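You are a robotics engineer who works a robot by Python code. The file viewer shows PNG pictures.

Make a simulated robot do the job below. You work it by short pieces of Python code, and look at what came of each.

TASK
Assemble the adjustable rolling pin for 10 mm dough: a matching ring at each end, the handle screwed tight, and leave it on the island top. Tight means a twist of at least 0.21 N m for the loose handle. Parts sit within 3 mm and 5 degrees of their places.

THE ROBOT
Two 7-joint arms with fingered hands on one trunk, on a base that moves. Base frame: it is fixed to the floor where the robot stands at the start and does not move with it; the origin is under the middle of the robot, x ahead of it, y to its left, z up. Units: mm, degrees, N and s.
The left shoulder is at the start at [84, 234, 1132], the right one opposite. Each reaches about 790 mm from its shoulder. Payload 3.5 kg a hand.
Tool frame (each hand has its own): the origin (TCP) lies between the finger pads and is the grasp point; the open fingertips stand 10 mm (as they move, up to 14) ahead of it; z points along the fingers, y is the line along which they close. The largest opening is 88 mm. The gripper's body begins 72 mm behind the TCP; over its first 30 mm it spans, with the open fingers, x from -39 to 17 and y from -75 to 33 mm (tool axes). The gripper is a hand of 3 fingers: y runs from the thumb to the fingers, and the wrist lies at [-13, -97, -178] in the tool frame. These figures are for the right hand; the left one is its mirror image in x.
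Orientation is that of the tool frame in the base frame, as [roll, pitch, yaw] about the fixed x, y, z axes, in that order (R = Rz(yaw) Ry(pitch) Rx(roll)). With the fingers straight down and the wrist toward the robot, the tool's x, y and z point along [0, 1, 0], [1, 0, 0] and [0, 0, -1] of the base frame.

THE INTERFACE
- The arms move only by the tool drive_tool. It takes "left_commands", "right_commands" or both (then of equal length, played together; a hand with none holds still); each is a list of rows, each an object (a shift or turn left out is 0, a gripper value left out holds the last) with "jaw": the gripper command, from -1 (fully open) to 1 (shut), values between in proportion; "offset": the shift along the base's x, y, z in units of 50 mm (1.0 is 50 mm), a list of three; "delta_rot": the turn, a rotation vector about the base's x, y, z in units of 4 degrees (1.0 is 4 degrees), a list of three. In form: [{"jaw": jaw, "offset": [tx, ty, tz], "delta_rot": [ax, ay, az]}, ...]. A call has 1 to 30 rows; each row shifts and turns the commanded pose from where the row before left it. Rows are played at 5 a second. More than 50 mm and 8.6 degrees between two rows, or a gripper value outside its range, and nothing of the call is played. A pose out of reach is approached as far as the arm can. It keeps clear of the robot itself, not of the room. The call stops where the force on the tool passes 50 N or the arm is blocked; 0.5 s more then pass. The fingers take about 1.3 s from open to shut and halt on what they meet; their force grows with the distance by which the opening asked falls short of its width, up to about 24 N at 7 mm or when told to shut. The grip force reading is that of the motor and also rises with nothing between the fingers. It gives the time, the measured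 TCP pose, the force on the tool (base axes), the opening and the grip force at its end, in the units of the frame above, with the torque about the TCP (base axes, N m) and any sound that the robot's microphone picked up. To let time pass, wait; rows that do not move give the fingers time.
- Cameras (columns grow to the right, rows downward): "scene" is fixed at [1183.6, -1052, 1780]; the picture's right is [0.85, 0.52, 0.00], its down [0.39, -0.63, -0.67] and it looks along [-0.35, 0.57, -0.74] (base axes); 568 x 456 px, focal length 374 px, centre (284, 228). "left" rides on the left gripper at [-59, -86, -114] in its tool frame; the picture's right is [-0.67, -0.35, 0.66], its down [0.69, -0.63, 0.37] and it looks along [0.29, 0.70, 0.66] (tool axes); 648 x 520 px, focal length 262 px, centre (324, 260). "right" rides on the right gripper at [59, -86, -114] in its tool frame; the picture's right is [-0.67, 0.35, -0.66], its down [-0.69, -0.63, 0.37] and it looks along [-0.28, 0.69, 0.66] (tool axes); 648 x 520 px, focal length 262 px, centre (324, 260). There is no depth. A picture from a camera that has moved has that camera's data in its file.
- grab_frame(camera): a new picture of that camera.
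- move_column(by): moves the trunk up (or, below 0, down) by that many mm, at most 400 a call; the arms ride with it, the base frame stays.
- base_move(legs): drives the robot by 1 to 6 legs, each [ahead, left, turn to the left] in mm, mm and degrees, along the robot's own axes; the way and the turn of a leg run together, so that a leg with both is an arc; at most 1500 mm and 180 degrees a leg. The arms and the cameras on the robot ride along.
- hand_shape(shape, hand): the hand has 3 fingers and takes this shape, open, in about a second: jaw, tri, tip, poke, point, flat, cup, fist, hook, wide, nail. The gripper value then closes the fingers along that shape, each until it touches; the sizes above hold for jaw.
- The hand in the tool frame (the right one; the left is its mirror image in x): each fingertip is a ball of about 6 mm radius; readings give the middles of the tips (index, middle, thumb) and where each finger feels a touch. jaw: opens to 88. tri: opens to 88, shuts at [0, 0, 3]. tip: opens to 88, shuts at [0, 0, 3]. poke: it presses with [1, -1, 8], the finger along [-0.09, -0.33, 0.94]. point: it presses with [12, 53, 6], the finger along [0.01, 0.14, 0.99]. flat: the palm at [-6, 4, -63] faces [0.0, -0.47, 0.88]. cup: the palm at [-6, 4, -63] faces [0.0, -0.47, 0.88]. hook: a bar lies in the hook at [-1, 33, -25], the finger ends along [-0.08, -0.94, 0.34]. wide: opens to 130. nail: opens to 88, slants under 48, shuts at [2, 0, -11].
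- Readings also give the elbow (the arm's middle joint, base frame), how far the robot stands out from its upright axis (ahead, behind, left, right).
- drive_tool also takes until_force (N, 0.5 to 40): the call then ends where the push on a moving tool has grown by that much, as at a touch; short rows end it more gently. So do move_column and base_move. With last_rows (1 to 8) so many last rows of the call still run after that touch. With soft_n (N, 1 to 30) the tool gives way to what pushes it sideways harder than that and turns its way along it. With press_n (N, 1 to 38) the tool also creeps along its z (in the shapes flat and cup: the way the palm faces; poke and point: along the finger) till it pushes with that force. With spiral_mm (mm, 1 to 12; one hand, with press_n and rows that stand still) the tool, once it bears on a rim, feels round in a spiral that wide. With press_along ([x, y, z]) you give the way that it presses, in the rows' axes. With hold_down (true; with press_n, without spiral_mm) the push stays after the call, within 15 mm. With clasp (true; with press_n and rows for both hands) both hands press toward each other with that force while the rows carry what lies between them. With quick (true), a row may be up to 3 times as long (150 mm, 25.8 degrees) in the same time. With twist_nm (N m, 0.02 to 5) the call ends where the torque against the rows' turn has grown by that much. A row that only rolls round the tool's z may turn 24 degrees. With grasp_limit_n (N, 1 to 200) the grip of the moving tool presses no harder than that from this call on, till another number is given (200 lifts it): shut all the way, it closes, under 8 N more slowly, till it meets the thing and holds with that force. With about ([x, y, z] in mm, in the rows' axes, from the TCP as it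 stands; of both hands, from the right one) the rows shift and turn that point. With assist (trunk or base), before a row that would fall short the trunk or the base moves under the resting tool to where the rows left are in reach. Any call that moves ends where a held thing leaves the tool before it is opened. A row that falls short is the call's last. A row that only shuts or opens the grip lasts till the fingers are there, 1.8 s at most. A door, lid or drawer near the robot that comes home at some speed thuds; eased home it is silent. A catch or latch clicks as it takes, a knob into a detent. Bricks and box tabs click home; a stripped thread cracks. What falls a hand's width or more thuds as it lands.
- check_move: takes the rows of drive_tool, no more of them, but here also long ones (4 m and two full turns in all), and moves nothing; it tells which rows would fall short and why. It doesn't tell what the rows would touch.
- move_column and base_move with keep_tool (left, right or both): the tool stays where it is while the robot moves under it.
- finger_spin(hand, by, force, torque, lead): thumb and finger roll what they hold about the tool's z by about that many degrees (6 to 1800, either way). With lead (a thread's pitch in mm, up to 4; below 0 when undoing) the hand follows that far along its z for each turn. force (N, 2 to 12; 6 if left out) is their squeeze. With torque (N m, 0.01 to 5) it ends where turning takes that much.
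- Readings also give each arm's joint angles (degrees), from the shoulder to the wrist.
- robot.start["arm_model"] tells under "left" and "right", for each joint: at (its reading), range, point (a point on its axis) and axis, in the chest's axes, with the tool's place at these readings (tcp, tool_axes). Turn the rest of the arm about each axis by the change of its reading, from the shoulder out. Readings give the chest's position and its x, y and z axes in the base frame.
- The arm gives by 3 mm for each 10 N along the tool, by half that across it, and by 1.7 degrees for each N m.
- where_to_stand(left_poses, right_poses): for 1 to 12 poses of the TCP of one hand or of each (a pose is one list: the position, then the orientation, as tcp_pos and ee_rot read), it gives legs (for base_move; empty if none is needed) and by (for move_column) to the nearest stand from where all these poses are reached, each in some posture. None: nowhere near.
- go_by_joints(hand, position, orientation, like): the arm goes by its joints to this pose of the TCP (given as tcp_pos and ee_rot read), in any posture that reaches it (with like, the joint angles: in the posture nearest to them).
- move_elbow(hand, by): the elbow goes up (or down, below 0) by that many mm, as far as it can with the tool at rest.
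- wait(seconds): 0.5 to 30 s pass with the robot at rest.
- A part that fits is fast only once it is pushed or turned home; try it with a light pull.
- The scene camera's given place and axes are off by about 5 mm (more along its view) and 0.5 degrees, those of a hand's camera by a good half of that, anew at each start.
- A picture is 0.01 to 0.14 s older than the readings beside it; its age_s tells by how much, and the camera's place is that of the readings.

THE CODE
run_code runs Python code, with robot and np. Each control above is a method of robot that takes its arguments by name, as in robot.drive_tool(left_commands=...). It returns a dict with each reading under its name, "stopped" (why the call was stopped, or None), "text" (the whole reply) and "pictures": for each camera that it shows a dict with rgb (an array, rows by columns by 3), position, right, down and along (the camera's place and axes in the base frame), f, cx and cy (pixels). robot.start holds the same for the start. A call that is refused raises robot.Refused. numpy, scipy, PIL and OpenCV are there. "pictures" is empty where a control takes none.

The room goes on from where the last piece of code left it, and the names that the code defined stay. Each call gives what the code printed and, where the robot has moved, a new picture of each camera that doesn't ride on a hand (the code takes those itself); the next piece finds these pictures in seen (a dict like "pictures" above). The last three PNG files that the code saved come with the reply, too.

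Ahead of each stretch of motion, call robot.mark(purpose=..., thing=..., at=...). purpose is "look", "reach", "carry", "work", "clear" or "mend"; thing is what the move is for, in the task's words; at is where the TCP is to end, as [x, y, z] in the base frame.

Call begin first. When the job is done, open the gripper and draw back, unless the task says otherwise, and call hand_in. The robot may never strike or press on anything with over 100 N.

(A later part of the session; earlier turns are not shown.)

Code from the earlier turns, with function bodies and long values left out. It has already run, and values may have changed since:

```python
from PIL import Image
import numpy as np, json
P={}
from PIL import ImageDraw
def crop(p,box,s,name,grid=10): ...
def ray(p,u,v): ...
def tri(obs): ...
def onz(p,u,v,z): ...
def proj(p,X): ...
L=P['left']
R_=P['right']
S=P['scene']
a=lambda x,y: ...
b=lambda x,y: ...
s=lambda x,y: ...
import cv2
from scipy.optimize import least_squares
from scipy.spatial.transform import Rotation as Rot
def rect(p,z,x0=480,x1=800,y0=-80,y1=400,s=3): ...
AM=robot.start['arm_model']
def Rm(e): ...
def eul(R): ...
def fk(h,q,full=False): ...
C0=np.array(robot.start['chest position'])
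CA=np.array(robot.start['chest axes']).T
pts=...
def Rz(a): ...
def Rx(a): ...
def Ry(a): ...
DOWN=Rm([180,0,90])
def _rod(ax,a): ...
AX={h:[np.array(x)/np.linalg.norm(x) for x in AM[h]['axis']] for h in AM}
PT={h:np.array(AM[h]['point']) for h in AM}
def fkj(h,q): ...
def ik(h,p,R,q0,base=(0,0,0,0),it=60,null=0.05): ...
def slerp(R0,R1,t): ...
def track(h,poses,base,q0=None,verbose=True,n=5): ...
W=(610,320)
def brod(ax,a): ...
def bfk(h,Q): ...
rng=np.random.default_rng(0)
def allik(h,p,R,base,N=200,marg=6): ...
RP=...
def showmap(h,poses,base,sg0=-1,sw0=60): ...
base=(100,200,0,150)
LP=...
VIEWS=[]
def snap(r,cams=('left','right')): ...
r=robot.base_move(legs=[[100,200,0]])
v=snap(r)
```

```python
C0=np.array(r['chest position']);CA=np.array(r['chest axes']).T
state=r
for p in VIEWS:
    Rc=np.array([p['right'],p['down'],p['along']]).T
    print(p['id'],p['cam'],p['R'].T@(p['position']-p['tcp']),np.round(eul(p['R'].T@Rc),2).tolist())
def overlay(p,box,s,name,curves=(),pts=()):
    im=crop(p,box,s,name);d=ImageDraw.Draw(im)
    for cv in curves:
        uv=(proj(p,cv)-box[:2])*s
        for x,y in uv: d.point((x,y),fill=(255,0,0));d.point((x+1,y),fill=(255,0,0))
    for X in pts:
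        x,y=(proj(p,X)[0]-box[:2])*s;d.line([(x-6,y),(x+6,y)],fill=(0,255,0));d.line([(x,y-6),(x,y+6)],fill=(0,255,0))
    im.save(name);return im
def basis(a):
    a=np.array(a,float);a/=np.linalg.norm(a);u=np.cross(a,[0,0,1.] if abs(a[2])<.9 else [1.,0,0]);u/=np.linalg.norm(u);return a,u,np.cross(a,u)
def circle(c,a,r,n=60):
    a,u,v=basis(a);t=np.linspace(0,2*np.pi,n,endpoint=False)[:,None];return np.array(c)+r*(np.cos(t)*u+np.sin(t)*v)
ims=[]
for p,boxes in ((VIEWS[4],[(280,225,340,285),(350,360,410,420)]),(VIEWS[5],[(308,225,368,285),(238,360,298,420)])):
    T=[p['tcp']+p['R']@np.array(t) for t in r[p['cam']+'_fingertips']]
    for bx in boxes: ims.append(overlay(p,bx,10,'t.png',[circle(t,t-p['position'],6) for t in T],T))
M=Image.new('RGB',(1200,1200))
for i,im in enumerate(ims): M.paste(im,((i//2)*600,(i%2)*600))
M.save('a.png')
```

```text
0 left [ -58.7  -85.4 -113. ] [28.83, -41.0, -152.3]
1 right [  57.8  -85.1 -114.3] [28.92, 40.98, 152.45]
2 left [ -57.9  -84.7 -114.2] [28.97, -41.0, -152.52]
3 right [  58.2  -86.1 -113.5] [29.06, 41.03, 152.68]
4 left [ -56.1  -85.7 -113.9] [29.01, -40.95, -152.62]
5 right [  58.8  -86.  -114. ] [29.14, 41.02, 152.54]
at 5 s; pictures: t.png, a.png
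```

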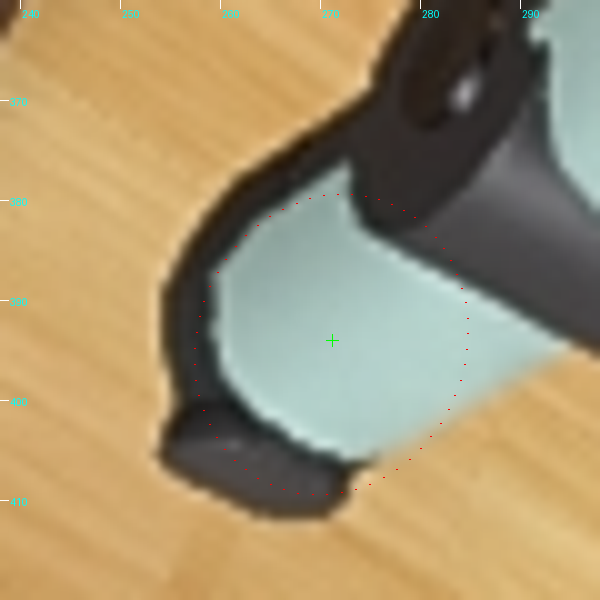

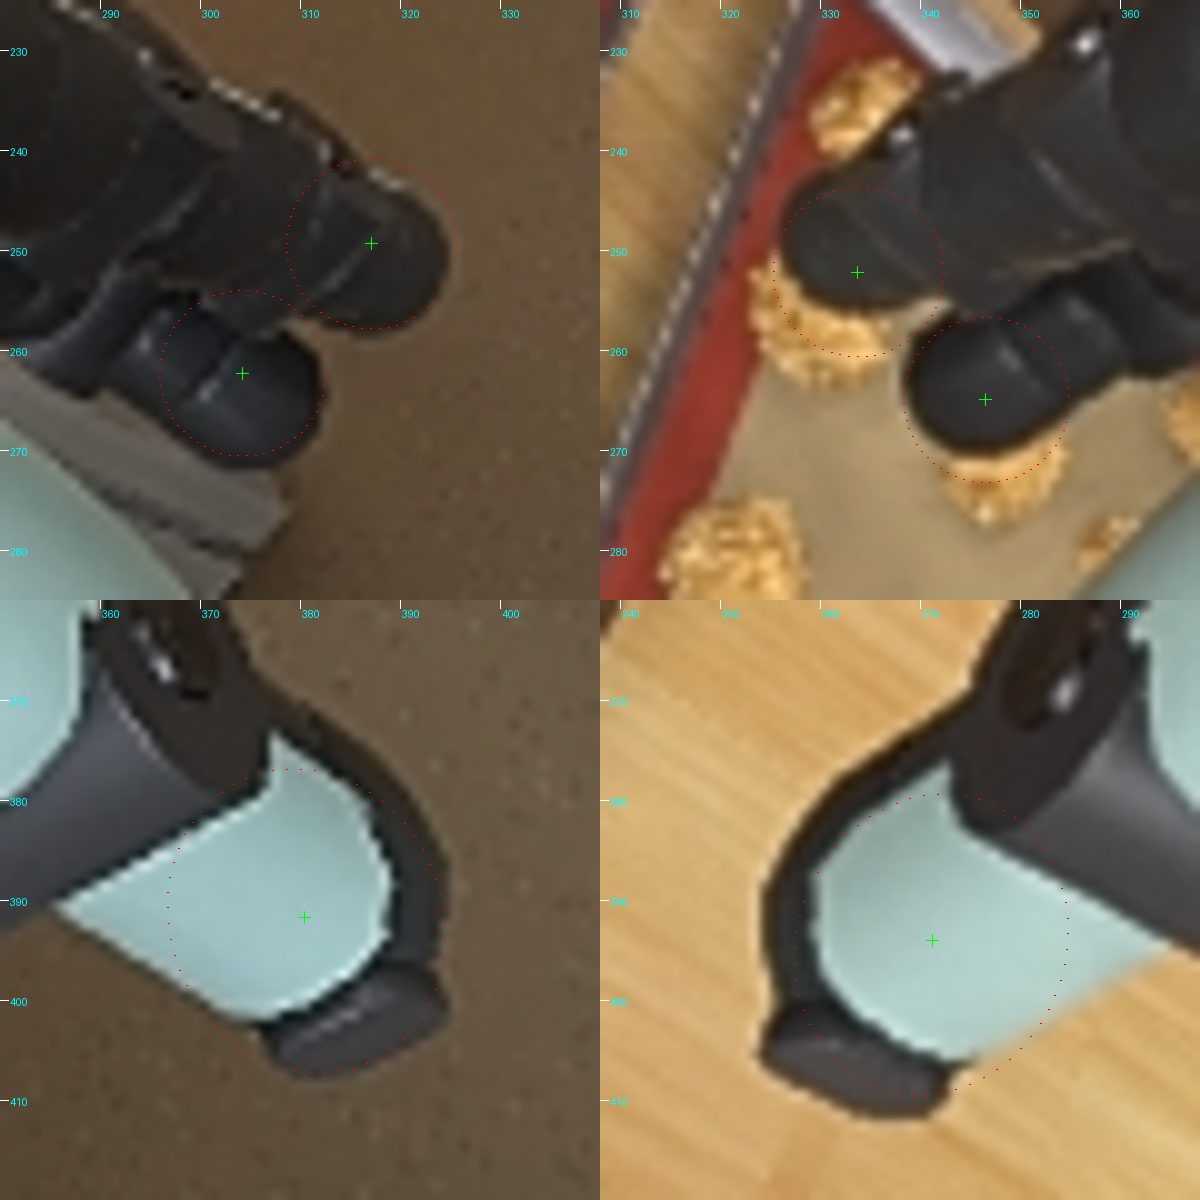

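```python
g=robot.grab_frame(camera='left');print(list(g.keys()),g['pictures']['left']['position'],VIEWS[4]['position'])
from scipy.ndimage import map_coordinates, gaussian_filter
from scipy.sparse import lil_matrix
sift=cv2.SIFT_create(4000,contrastThreshold=0.015)
def feats(p):
    if 'kp' not in p:
        gi=cv2.resize(cv2.cvtColor(p['rgb'],cv2.COLOR_RGB2GRAY),None,fx=2,fy=2,interpolation=cv2.INTER_CUBIC)
        k,d=sift.detectAndCompute(gi,None);p['kp']=(np.array([x.pt for x in k])+.25)/2;p['des']=d
    return p['kp'],p['des']
def rays(p,uv):
    d=p['along']+np.outer((uv[:,0]-p['cx'])/p['f'],p['right'])+np.outer((uv[:,1]-p['cy'])/p['f'],p['down']);return d/np.linalg.norm(d,axis=1,keepdims=True)
def match(p,q):
    k1,d1=feats(p);k2,d2=feats(q)
    m=[a for a,b in cv2.BFMatcher().knnMatch(d1,d2,k=2) if a.distance<.75*b.distance]
    if not m: return np.zeros((0,2)),np.zeros((0,2))
    u1=k1[[a.queryIdx for a in m]];u2=k2[[a.trainIdx for a in m]]
    r1=rays(p,u1);r2=rays(q,u2);b=q['position']-p['position'];n=np.cross(b,r1);n/=np.linalg.norm(n,axis=1,keepdims=True)
    e=(n*r2).sum(1);ok=(np.abs(e)<.025)&(np.linalg.norm(u1-u2,axis=1)>2)
    return u1[ok],u2[ok]
MT={}
for i in range(6):
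    for j in range(i+1,6):
        MT[i,j]=match(VIEWS[i],VIEWS[j]);print(i,j,len(MT[i,j][0]),end='; ')
```

```text
['stopped', 'text', 'taken', 'pictures'] [ 513.9  403.7 1418.9] [ 513.9  403.7 1418.9]
0 1 46; 0 2 273; 0 3 31; 0 4 131; 0 5 34; 1 2 36; 1 3 327; 1 4 39; 1 5 138; 2 3 59; 2 4 182; 2 5 101; 3 4 59; 3 5 300; 4 5 62;
at 5 s; pictures: none, as the robot has not moved
```

```python
def corr(p,m,e=None):
    """camera corrected by mount error m (in camera axes: mm, deg) and view noise e (base axes)"""
    Rc=np.array([p['right'],p['down'],p['along']]).T
    U,_,Vt=np.linalg.svd(Rc);Rc=U@Vt
    pos=p['position']+Rc@m[:3];Rc=Rc@Rot.from_rotvec(np.radians(m[3:])).as_matrix()
    if e is not None: pos=pos+e[:3];Rc=Rot.from_rotvec(np.radians(e[3:])).as_matrix()@Rc
    q=dict(p);q.update(position=pos,right=Rc[:,0],down=Rc[:,1],along=Rc[:,2]);return q
def epi(p,q,u1,u2):
    r1=rays(p,u1);r2=rays(q,u2);b=q['position']-p['position'];b/=np.linalg.norm(b)
    n1=np.cross(b,r1);n2=np.cross(b,r2)
    return (n1*r2).sum(1)/np.sqrt((n1**2).sum(1)+(n2**2).sum(1))*262
def cams_of(x,ids):
    m={'left':x[:6],'right':x[6:12]}
    return {i:corr(VIEWS[i],m[VIEWS[i]['cam']],x[12+6*k:18+6*k]) for k,i in enumerate(ids)}
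def ba(ids,MT,sp=0.8,sr=0.12):
    def f(x):
        C=cams_of(x,ids);o=[]
        for (i,j),(u1,u2) in MT.items():
            if len(u1) and i in C and j in C:
                e=epi(C[i],C[j],u1,u2)/0.3;o.append(np.sign(e)*np.sqrt(np.log1p(e**2)))
        o+= [x[:12]/np.tile([2,2,2,.25,.25,.25],2),x[12:]/np.tile([sp]*3+[sr]*3,len(ids))]
        return np.concatenate(o)
    s=least_squares(f,np.zeros(12+6*len(ids)));return s
np.set_printoptions(precision=2,suppress=True,linewidth=160)
ids=list(range(6));s_=ba(ids,MT);print(s_.x.reshape(-1,6));print(np.sqrt(np.diag(np.linalg.inv(s_.jac.T@s_.jac)))[:12])
CC=cams_of(s_.x,ids)
print({k:round(float(np.median(np.abs(epi(CC[k[0]],CC[k[1]],*v)))),2) for k,v in MT.items()})
for k,o in pts.items():
    x,e=tri([(CC[0 if p is L else 1],u,v) for p,u,v in o]);print(k,x,e)
```

```text
[[-2.26  0.8  -2.53  0.14  0.1  -0.07]
 [-0.51  1.02  3.29  0.23 -0.13 -0.24]
 [ 0.15  0.47  0.93 -0.07 -0.02  0.08]
 [ 0.18  0.42 -0.24 -0.01 -0.04 -0.02]
 [-0.88 -0.29  0.46  0.05  0.   -0.06]
 [-0.58 -0.5  -0.3   0.03 -0.    0.06]
 [ 0.5   0.03 -0.93 -0.02  0.01 -0.04]
 [ 0.64 -0.13  0.08 -0.01  0.05  0.04]]
[1.5  1.51 1.51 0.16 0.13 0.13 1.51 1.49 1.51 0.14 0.16 0.13]
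{(0, 1): 0.09, (0, 2): 0.14, (0, 3): 0.31, (0, 4): 0.13, (0, 5): 0.41, (1, 2): 0.14, (1, 3): 0.14, (1, 4): 0.48, (1, 5): 0.19, (2, 3): 0.14, (2, 4): 0.14, (2, 5): 0.19, (3, 4): 0.42, (3, 5): 0.15, (4, 5): 0.13}
Traceback (most recent call last):
  File "code13", line 29, in <module>
    for k,o in pts.items():
               ^^^^^^^^^
AttributeError: 'list' object has no attribute 'items'
at 5 s; pictures: none, as the robot has not moved
```

```python
from scipy.spatial import ConvexHull
def hulls(p,o,a,prof,n=72):
    a=np.array(a,float);a/=np.linalg.norm(a)
    cs=[proj(p,circle(np.array(o)+a*s,a,r,n)) for s,r in prof];H=[]
    for k in range(len(cs)-1):
        if abs(prof[k][0]-prof[k+1][0])<1e-6: continue
        X=np.vstack(cs[k:k+2]);h=ConvexHull(X);H.append((X[h.vertices],h.equations))
    return H
def sdist(H,x): return np.min([np.max(x@E[:,:2].T+E[:,2],1) for V,E in H],0)
def outline(H,step=1.5):
    X=[];N=[]
    for V,E in H:
        V2=np.vstack([V,V[:1]]);d=np.diff(V2,axis=0);l=np.linalg.norm(d,axis=1);cl=np.r_[0,np.cumsum(l)]
        t=np.arange(0,cl[-1],step);i=np.searchsorted(cl,t,'right')-1
        X.append(V2[i]+d[i]*((t-cl[i])/l[i])[:,None]);N.append(np.stack([d[i,1],-d[i,0]],1)/l[i,None])
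    X=np.vstack(X);N=np.vstack(N);ok=sdist(H,X+N*.6)>.45
    return X[ok],N[ok]
def chan(p,kind):
    key='ch_'+kind;src=VIEWS[p['id']] if 'id' in p else p
    if key not in src:
        I=p['rgb'].astype(float)
        src[key]={'rgb':I,'log':40*np.log(I+15),'yel':(I[...,:2].mean(2)-I[...,2])[...,None],'blue':(I[...,2]-I[...,0])[...,None]}[kind]
    return src[key]
def edges(p,X,N,w,kind='rgb',thr=5,sign=0):
    I=chan(p,kind);t=np.arange(-w-1,w+1.01,.25)
    ins=(X[:,0]>w+3)&(X[:,0]<I.shape[1]-w-3)&(X[:,1]>w+3)&(X[:,1]<I.shape[0]-w-3);X=X[ins];N=N[ins]
    if not len(X): return X
    T=np.stack([-N[:,1],N[:,0]],1);pr=0
    for k in (-.7,0,.7):
        G=X[:,None]+N[:,None]*t[None,:,None]+k*T[:,None]-.5
        pr=pr+np.stack([map_coordinates(I[...,c],[G[...,1],G[...,0]],order=1) for c in range(I.shape[2])],-1)/3
    pr=gaussian_filter(pr,(0,1.6,0),mode='nearest');gr=np.gradient(pr,axis=1)*4
    gm=np.sqrt((gr**2).mean(2)) if sign==0 else sign*gr.mean(2)
    i=np.argmax((gm*np.exp(-.5*(t/(1.2*w))**2))[:,4:-4],1)+4;k=np.arange(len(X))
    for _ in range(3): i=np.clip(i+np.where(gm[k,i+1]>gm[k,i],1,np.where(gm[k,i-1]>gm[k,i],-1,0)),1,len(t)-2)
    a,b,c=gm[k,i-1],gm[k,i],gm[k,i+1];dl=np.clip(.5*(a-c)/(a-2*b+c-1e-9),-1,1)
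    ok=(b>thr)&(b>=a)&(b>=c)
    return (X+N*(t[i]+dl*.25)[:,None])[ok]
def fit(model,x0,cams,sig=None,ws=(5,3,2,1.5),kind='rgb',thr=5,sign=0,mask=None,xp=None):
    x=np.array(x0,float);xp=x.copy() if xp is None else np.array(xp,float);sig=np.full(len(x),20.) if sig is None else np.array(sig,float)
    for w in ws:
        E=[]
        for p in cams:
            X,N=outline(hulls(p,*model(x)))
            if mask is not None: k=mask(p,X);X=X[k];N=N[k]
            E.append(edges(p,X,N,w,kind,thr,sign))
        def f(x):
            m=model(x);e=np.concatenate([sdist(hulls(p,*m),e) for p,e in zip(cams,E) if len(e)])/(.2*w)
            return np.r_[np.sign(e)*np.sqrt(np.log1p(e**2))*.5,(x-xp)/sig]
        s=least_squares(f,x,diff_step=None,x_scale=1.,max_nfev=25);x=s.x
    res=[round(float(np.median(np.abs(sdist(hulls(p,*model(x)),e)))),2) if len(e) else None for p,e in zip(cams,E)]
    return x,res,E
def showfit(p,ms,name,s=6,box=None,E=None,pad=12):
    XS=[outline(hulls(p,*m),1)[0] for m in ms];A=np.vstack(XS)
    if box is None: box=(max(0,int(A[:,0].min())-pad),max(0,int(A[:,1].min())-pad),min(p['rgb'].shape[1],int(A[:,0].max())+pad),min(p['rgb'].shape[0],int(A[:,1].max())+pad))
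    s=max(1,min(s,1400//max(box[2]-box[0],box[3]-box[1])))
    im=crop(p,box,s,name);d=ImageDraw.Draw(im)
    for x,y in (A-box[:2])*s: d.rectangle((x-.5,y-.5,x+.5,y+.5),fill=(255,0,0))
    if E is not None:
        for x,y in (E-box[:2])*s: d.rectangle((x-.5,y-.5,x+.5,y+.5),fill=(0,255,0))
    im.save(name);return im
ringm=lambda x:(x[:3],[0,0,1],[(-x[4]/2,x[3]),(x[4]/2,x[3])])
cams=[CC[i] for i in (0,1,2,3,5)]
RG={}
for nm,x0,kd in (('Y1',[573,4,936,35,6],'yel'),('Y2',[562,196,937,35,6],'yel'),('B1',[567,100,937,31,6],'blue'),('B2',[557,291,937,31,6],'blue')):
    x,res,E=fit(ringm,x0,cams,kind=kd,sign=-1);RG[nm]=x;print(nm,x,res)
def dirv(yaw,pit): return np.array([np.sin(np.radians(yaw))*np.cos(np.radians(pit)),-np.cos(np.radians(yaw))*np.cos(np.radians(pit)),np.sin(np.radians(pit))])
barm=lambda x:(x[:3],dirv(x[3],x[4]),[(-x[6]/2,x[5]),(x[6]/2,x[5])])
BAR,res,E=fit(barm,[658,222,945,2.5,0,25,220],[CC[i] for i in range(6)],sign=-1);print(BAR,res)
showfit(CC[5],[barm(BAR)]+[ringm(x) for x in RG.values()],'a.png')
showfit(CC[0],[barm(BAR)]+[ringm(x) for x in RG.values()],'b.png')
```

```text
Y1 [572.98   4.19 934.95  34.97   6.5 ] [0.26, 0.25, 0.15, 0.14, 0.18]
Y2 [563.34 195.75 935.65  34.92   6.9 ] [0.17, 0.17, 0.12, 0.16, 0.12]
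B1 [568.42  99.59 935.68  30.93   6.77] [0.25, 0.14, 0.15, 0.15, 0.13]
B2 [559.2  293.19 935.41  31.05   6.33] [0.17, 0.39, 0.15, 0.21, 0.11]
[654.97 222.7  947.25   2.9   -0.3   24.98 220.36] [0.16, 0.23, 0.08, 0.11, 0.13, 0.15]
at 5 s; pictures: a.png, b.png
```

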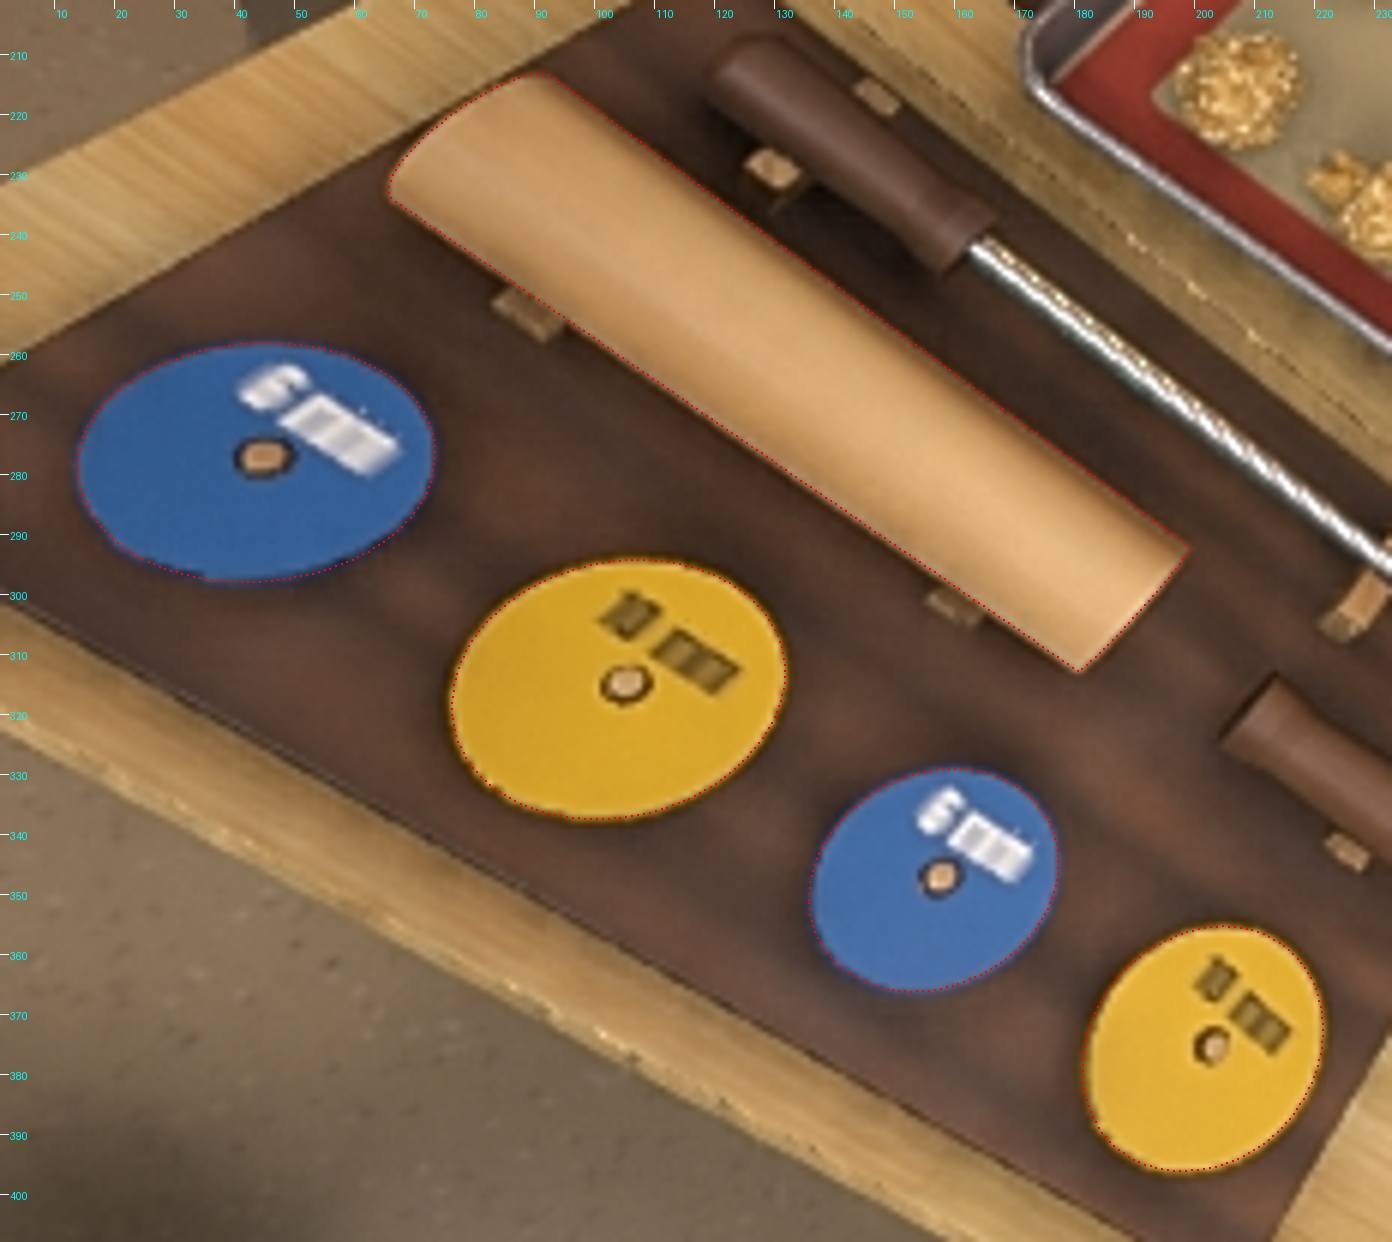

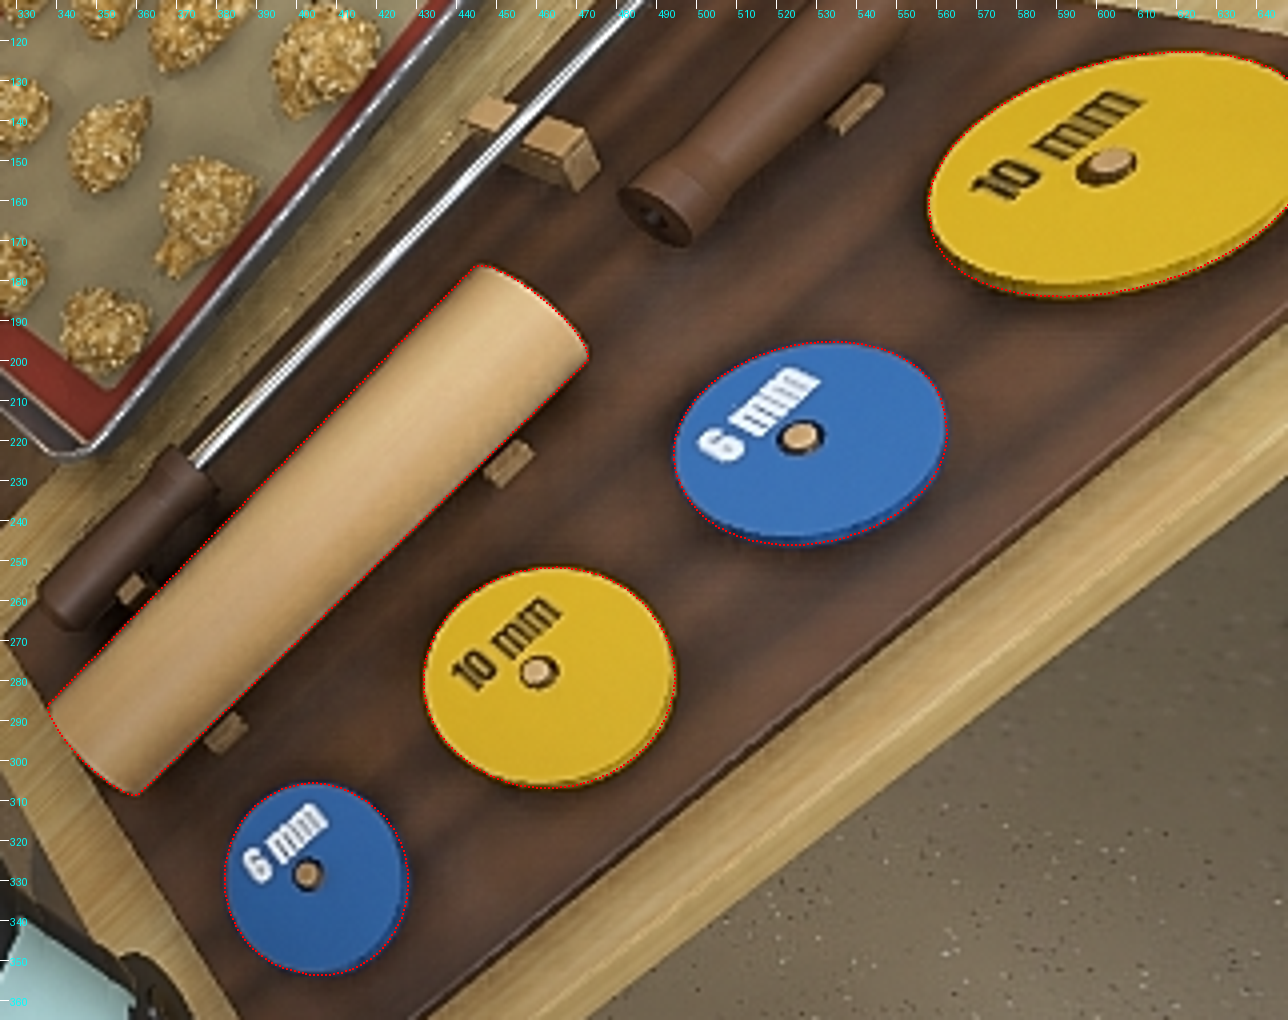

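```python
def T2(o1,o2): return tri([(CC[0],)+o1[1:],(CC[1],)+o2[1:]])
a=lambda x,y:(L,430+x/6,80+y/6);b=lambda x,y:(L,320+x/6,180+y/6);c=lambda x,y:(R_,x/5,y/5)
print('corner FR',T2(a(372,73),c(1300,1003)));print('corner FL',T2(b(42,540),c(412,146)))
print('rod base',T2(b(330,275),c(657,427)),'thread',T2(a(340,175),c(1198,938)),'tip',T2(a(390,120),c(1225,967)))
print('chock rod top corner',T2(a(252,371),c(1043,868)), 'foot',T2(a(240,468),c(1010,882)))
def hprof(x): # collar r, neck r, belly r, length
    return [(0,x[0]),(9,x[0]),(19,x[1]),(x[3]-16,x[2]),(x[3]-7,x[2]-.7),(x[3],x[2]-5)]
hm=lambda x:(x[:3],dirv(x[3],x[4]),hprof(x[5:]))
HL,res,E=fit(hm,[663,60,935,2.9,0,15,12.5,14.5,88],[CC[i] for i in (0,1,2,3,5)],sig=[9,9,9,2,2,2,2,2,5],kind='log',thr=2.5,ws=(4,2.5,1.5,1.2));print(HL,res)
HF,res,E=fit(hm,[718,230,950,182.9,0,*HL[5:]],[CC[i] for i in (0,1,2,3,4,5)],sig=[9,9,9,2,2,.5,.5,.5,2],kind='log',thr=2.5,ws=(4,2.5,1.5,1.2));print(HF,res)
rodm=lambda x:(x[:3],dirv(x[3],x[4]),[(0,x[5]),(x[6],x[5])])
ROD,res,E=fit(rodm,[*HF[:3],2.9,0,4,246],[CC[i] for i in range(6)],sig=[9,.5,9,2,2,2,3],kind='log',thr=2.5,ws=(3,2,1.5));print(ROD,res)
ims=[showfit(CC[i],[m],'t.png',s=7,pad=10) for m in (hm(HL),hm(HF)) for i in (0,1,5)]
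M=Image.new('RGB',(1800,1200))
for i,im in enumerate(ims): M.paste(im.crop((0,0,600,600)),((i%3)*600,(i//3)*600))
M.save('a.png');showfit(CC[0],[rodm(ROD)],'b.png',s=8);showfit(CC[1],[rodm(ROD)],'c.png',s=8)
```

```text
corner FR (array([771.86, -39.74, 923.4 ]), [0.1, 0.1])
corner FL (array([755.81, 357.91, 920.  ]), [1.1, 1.1])
rod base (array([718.03, 229.67, 950.21]), [0.6, 0.6]) thread (array([730.31,   1.96, 948.2 ]), [0.7, 0.7]) tip (array([729.91, -12.5 , 948.89]), [0.0, 0.0])
chock rod top corner (array([699.88,  52.03, 950.63]), [1.3, 1.3]) foot (array([705.12,  61.13, 924.15]), [0.2, 0.2])
[660.03  63.4  938.43   2.52   0.42  13.82  11.5   13.65  89.76] [0.25, 0.2, 0.15, 0.2, 0.48]
[723.3  231.29 944.51 182.95   0.34  14.7   12.4   15.23  89.42] [0.19, 0.18, 0.36, 0.61, 0.17, 0.25]
[722.79 231.18 944.85   2.5    0.2    2.14 247.02] [0.11, 0.17, 0.15, 0.33, 0.05, 0.45]
at 5 s; pictures: a.png, b.png, c.png
```

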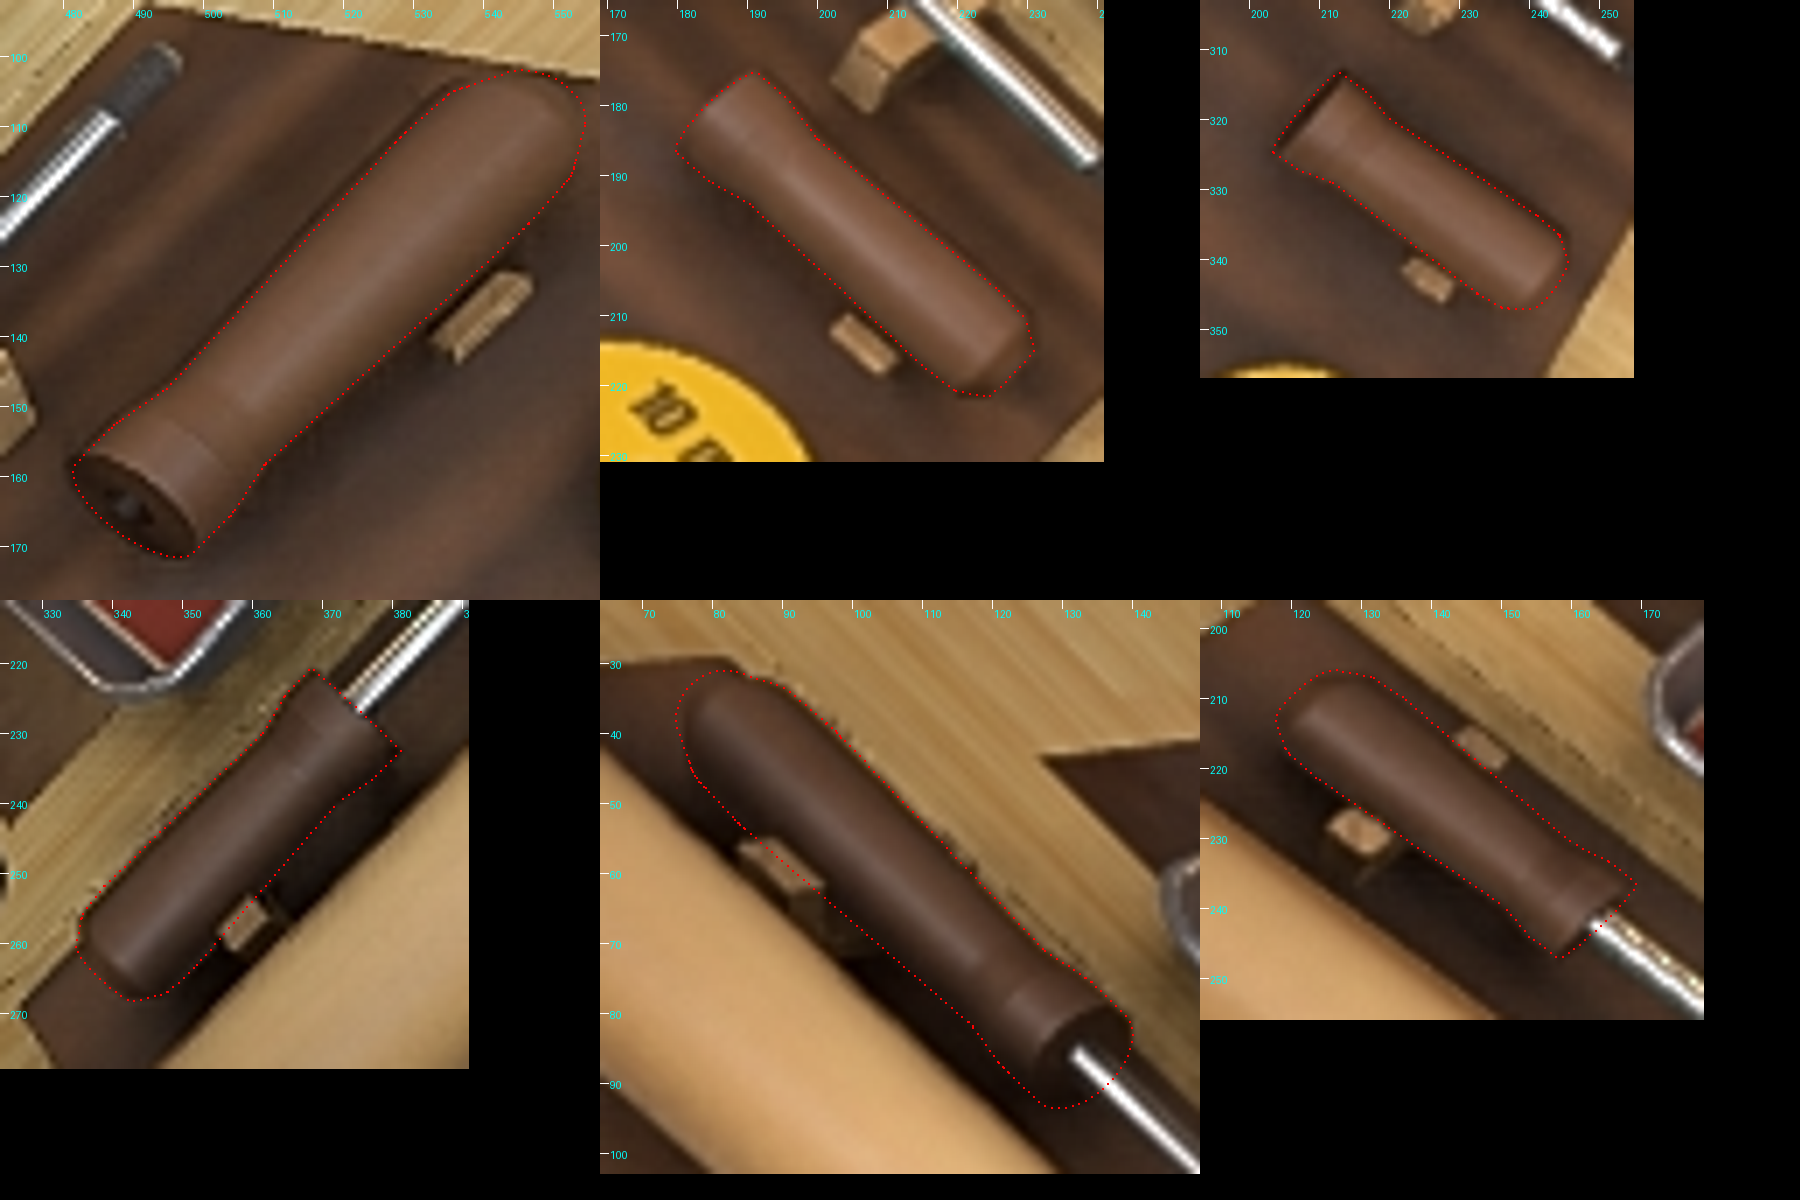

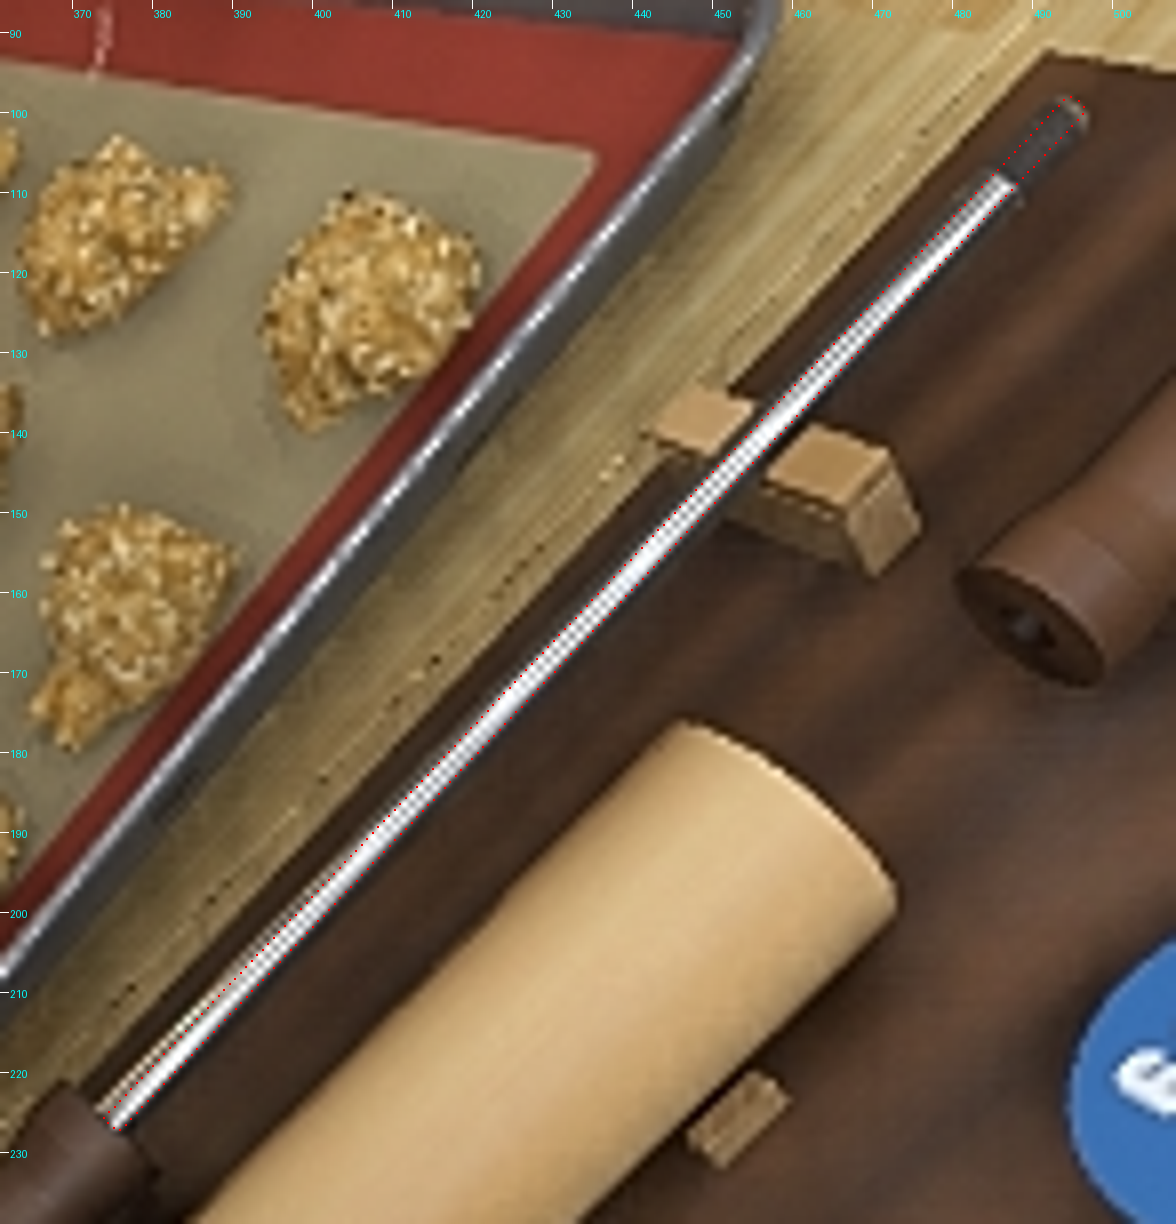

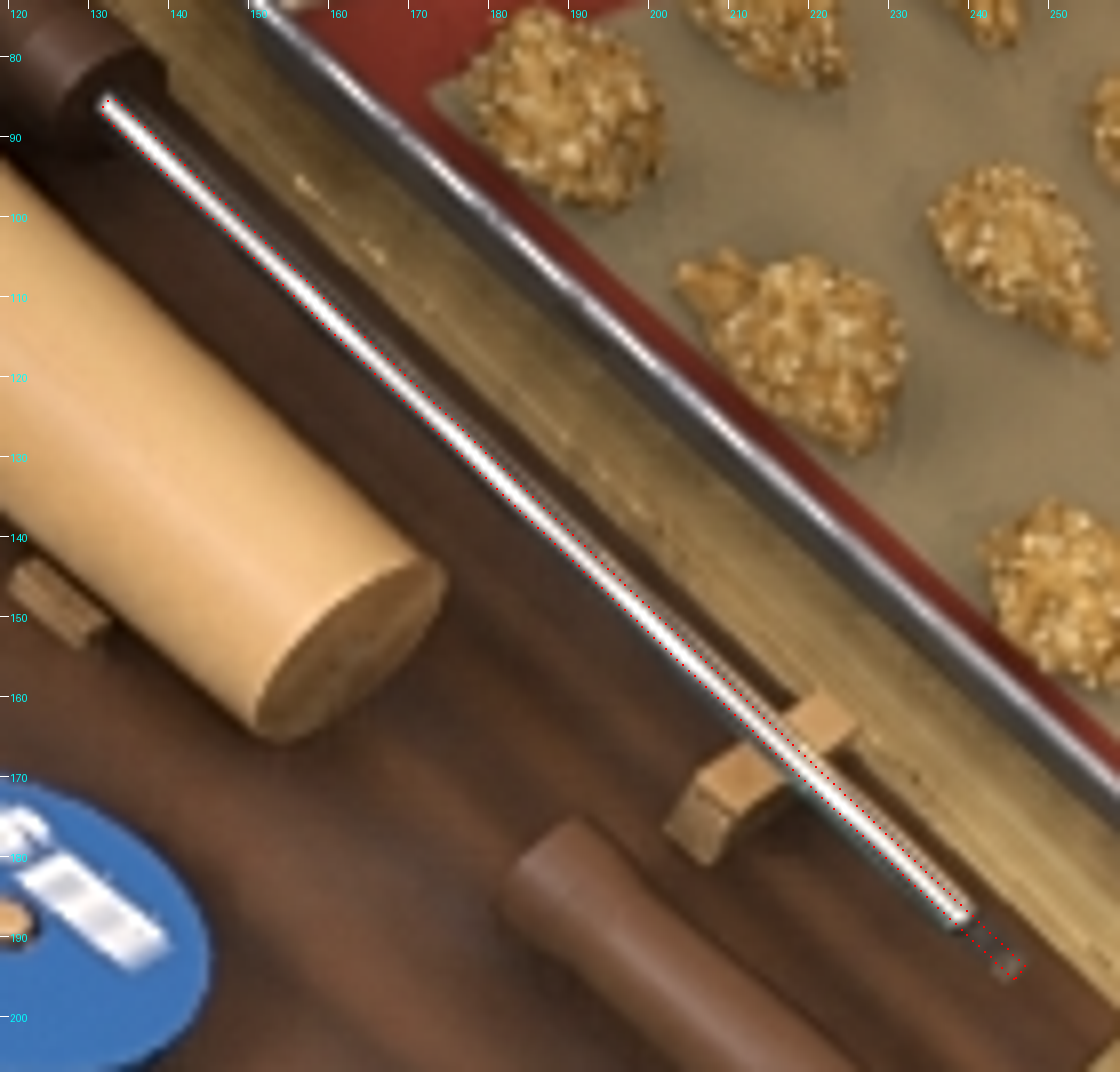

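```python
from scipy.interpolate import PchipInterpolator
CMD={h:[np.array(state[h+'_tcp_pos'],float),Rm(state[h+'_ee_rot'])] for h in ('left','right')}
def mkrow(p0,R0,p1,R1,jaw=None):
    d={'offset':((np.array(p1)-p0)/50).tolist(),'delta_rot':(np.degrees(Rot.from_matrix(R1@R0.T).as_rotvec())/4).tolist()}
    if jaw is not None: d['jaw']=float(jaw)
    return d
def longrows(h,poses):
    p,R=CMD[h];o=[]
    for w in poses: o.append(mkrow(p,R,w[-2],w[-1]));p,R=np.array(w[-2],float),w[-1]
    return o
def chk(h,poses):
    try: print(h,robot.check_move(**{h+'_commands':longrows(h,poses)})['text'])
    except robot.Refused as e: print('refused',e)
W=(620,322);YB=Rz(2.7)
RS=[((573,4,1000),Rz(20)@DOWN),((573,4,936),Rz(20)@DOWN),((573,4,990),Rz(20)@DOWN),((640,120,1120),Rx(70)@DOWN),((655,222,1020),YB@DOWN),((655,222,947),YB@DOWN),((650,200,1050),YB@DOWN),((620,220,1360),Rz(15)@Rx(90)@DOWN),((*W,1380),Rz(15)@Rx(90)@DOWN),((*W,1128),Rz(15)@Rx(90)@DOWN),((630,230,1128),Rz(15)@Rx(90)@DOWN),((563,196,936),Rz(30)@DOWN),((*W,1270),Rz(45)@DOWN)]
chk('right',RS)
LS=[((719,255,1020),YB@Ry(8)@DOWN),((719,255,948),YB@Ry(8)@DOWN),((719,255,1000),YB@Ry(8)@DOWN),((640,390,1030),Rx(-20)@DOWN),((600,420,1040),Rz(10)@Rx(-90)@DOWN),((*W,988),Rz(10)@Rx(-90)@DOWN)]
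chk('left',LS)
```

```text
right right hand would fall short: row 13 (row 13: joint 7 at its end (1 is at the shoulder); short by 11.0 mm and 1.0 degrees; another posture of the arm reaches the last pose; with assist the robot looks for a place from which the rows are in reach)
right fingertips at the last pose, as now bent (base frame): [[649.0, 358.0, 1270.0], [659.0, 349.0, 1269.0], [582.0, 285.0, 1271.0]]
left every row is in reach
left fingertips at the last pose, as now bent (base frame): [[666.0, 327.0, 995.0], [667.0, 326.0, 981.0], [568.0, 310.0, 990.0]]
at 5 s; pictures: scene
```

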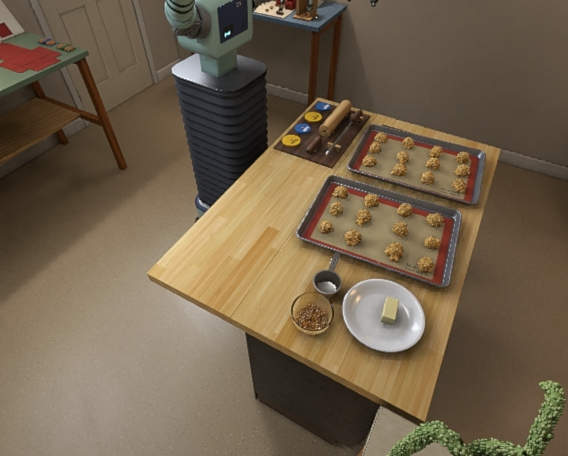

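```python
B0=(0,0,0,0)
showmap('right',[(f'Y1 {y}',(573,4,936),Rz(y)@DOWN) for y in (-20,0,10,20,30,45,60)],B0,sg0=1,sw0=70)
showmap('right',[(f'Y1 {y}',(573,4,1000),Rz(y)@DOWN) for y in (0,20,45)]+[('thread',(640,120,1120),Rx(70)@DOWN),('barrel',(655,222,947),YB@DOWN)]+[(f'btop {y}',(*W,1380),Rz(y)@Rx(90)@DOWN) for y in (0,15,30,45)]+[(f'bseat {y}',(*W,1128),Rz(y)@Rx(90)@DOWN) for y in (0,15,30,45)]+[(f'spin {y}',(*W,1320),Rz(y)@DOWN) for y in (0,30,60,90,120)],B0)
q0=np.array(state['right_joint angles'])
Q,sw=allik('right',(573,4,1010),Rz(10)@DOWN,B0,600);i=np.argmin(np.abs(sw-60)+1000*(Q[:,5]>0));q1=Q[i];print(q1)
for t in np.linspace(0,1,9):
    p,Rt=fk('right',q0*(1-t)+q1*t);print((CA@p+C0).round(),(CA@Rt)[:,2])
```

```text
Y1 -20       |##...###.......###. |##################. [  30.   36.  -38.  108.  157.  110. -148.] sw52
Y1 0         |####............... |#################.. [ 16.  10.  -8. 109. 152. 102. 163.] sw14
Y1 10        |###................ |#################.. [ 16.   4.  -0. 108. 155. 102. 145.] sw4
Y1 20        |##.......#####..... |#################.. [  40.   57.  -54.  108. -158.   64. -155.] sw79
Y1 30        |#.........#####.... |##.##############.. [  46.   60.  -62.  106. -145.   53. -161.] sw87
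Y1 45        |.....#####...####.. |######.##########.. [  34.   52.  -41.  101. -135.   63.  160.] sw70
Y1 60        |#...#############.. |#################.. [  37.   52.  -42.   95. -120.   64.  136.] sw71
Y1 0         |#####.......#####.. |#################.. [  35.   46.  -36.  116.   62. -101.   84.] sw60
Y1 20        |###......#######... |#.###############.. [ 34.  50. -34. 113.  68. -85.  56.] sw63
Y1 45        |##....####....###.. |#################.. [ 34.  50. -30. 106.  85. -79.  19.] sw61
thread       |..###############.. |#################.. [ 40.  47. -35.  98.  88. -33.  66.] sw62
barrel       |....##.....#####.## |.################## [ 60.  13. -57.  71.  49. -87.  87.] sw60
btop 0       |....#######..###### |.##.#######.####### [ 73.  27. -38.  97.  52. -43. 132.] sw58
btop 15      |################### |################### [ 77.  30. -42.  86.  95. -31.  88.] sw62
btop 30      |###########.####### |##########..####### [ 80.  25. -40.  69. 137. -47.  53.] sw59
btop 45      |...........######## |########...######## [ 87.  16. -34.  43. 158. -77.  45.] sw51
bseat 0      |#######.###.######. |###############.##. [ 51.  24. -56.  89.  -8. -13. 158.] sw60
bseat 15     |...###############. |##################. [ 54.  23. -53.  77. 141. -17.  13.] sw60
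bseat 30     |#......###########. |########...#######. [ 59.  17. -50.  59. 157. -47.  11.] sw58
bseat 45     |##################. |######....########. [ 73.   1. -29.  16. 158. -91.  16.] sw39
spin 0       |...##.....######### |...################ [ 105.    2.  -36.   53.   87. -131.  103.] sw62
spin 30      |..###........###... |..###############.. [ 101.    8.  -34.   59.   91. -114.   68.] sw59
spin 60      |.##...############# |.##############.... [ 102.   11.  -36.   51.  106. -103.   30.] sw60
spin 90      |................... |...................
spin 120     |................... |...................
[ 34.46  47.85 -32.72 115.46  65.39 -95.3   70.39]
[ 526.   82. 1382.] [ 0. -0. -1.]
[ 506.  174. 1345.] [-0.25  0.5  -0.83]
[ 486.  243. 1363.] [-0.4   0.87 -0.28]
[ 507.  263. 1409.] [-0.17  0.91  0.38]
[ 577.  231. 1424.] [0.41 0.61 0.68]
[ 654.  166. 1369.] [0.91 0.2  0.37]
[ 689.   97. 1252.] [ 0.95 -0.08 -0.29]
[ 657.   42. 1118.] [ 0.55 -0.12 -0.83]
[ 573.    4. 1010.] [ 0. -0. -1.]
at 5 s; pictures: none, as the robot has not moved
```

```python
for al in (35,0):
  for Wt in ((620,322),(605,318)):
    print(al,Wt)
    showmap('right',[(f'spin {y}',(*Wt,1325),Rz(y)@Rx(-al)@DOWN) for y in (-90,-60,-30,0,30,60,90,120)],B0)
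print((Rx(55)@DOWN).T@np.array([0,1,0]), (Rx(-35)@DOWN).T@np.array([0,0,-1]))
```

```text
35 (620, 322)
spin -90     |................... |...................
spin -60     |................... |...................
spin -30     |................... |...................
spin 0       |................... |...................
spin 30      |....#####.......... |....#############.# [ 105.   -5.  -34.   53.   69. -131.   60.] sw60
spin 60      |...###....###...... |...################ [  97.    7.  -36.   72.   76. -114.   32.] sw59
spin 90      |..#...############# |..###############.. [ 93.  15. -36.  75.  92. -95.  -3.] sw59
spin 120     |#...############### |.############...#.# [ 96.  18. -37.  61. 121. -91. -43.] sw60
35 (605, 318)
spin -90     |................... |...................
spin -60     |................... |...................
spin -30     |................... |...................
spin 0       |................... |...................
spin 30      |....#####.......... |....#######.####### [ 103.   -4.  -34.   59.   74. -138.   66.] sw60
spin 60      |...###....##....... |...################ [  96.    8.  -37.   77.   79. -117.   37.] sw61
spin 90      |..#...##.########## |..###############.. [ 93.  16. -36.  79.  93. -96.   1.] sw60
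spin 120     |.#..############### |.#.###########..### [ 95.  21. -40.  67. 122. -89. -40.] sw63
0 (620, 322)
spin -90     |................... |...................
spin -60     |................... |...................
spin -30     |.....###....####### |...###############. [ 120.  -11.  -27.   19.   74. -135.  120.] sw58
spin 0       |...##......######## |...################ [ 105.    1.  -33.   52.   85. -132.  102.] sw59
spin 30      |..###........###... |..################. [ 102.    9.  -35.   58.   91. -114.   68.] sw60
spin 60      |.##...############# |###############...# [ 103.   12.  -38.   50.  108. -102.   29.] sw63
spin 90      |................... |...................
spin 120     |................... |...................
0 (605, 318)
spin -90     |................... |...................
spin -60     |................... |...................
spin -30     |........##..####### |.....#############. [ 114.   -6.  -34.   36.   93. -152.  139.] sw63
spin 0       |...###....######### |...############.### [ 104.    3.  -35.   58.   91. -138.  109.] sw61
spin 30      |..####......#####.. |...###############. [ 100.   10.  -35.   64.   94. -118.   73.] sw60
spin 60      |.##...###########.# |.##############...# [ 101.   13.  -36.   57.  107. -105.   35.] sw60
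spin 90      |##...############## |##.#########....### [ 108.    9.  -38.   33.  129. -110.   -4.] sw62
spin 120     |................... |...................
[ 0.57 -0.    0.82] [ 0.57 -0.    0.82]
at 5 s; pictures: none, as the robot has not moved
```

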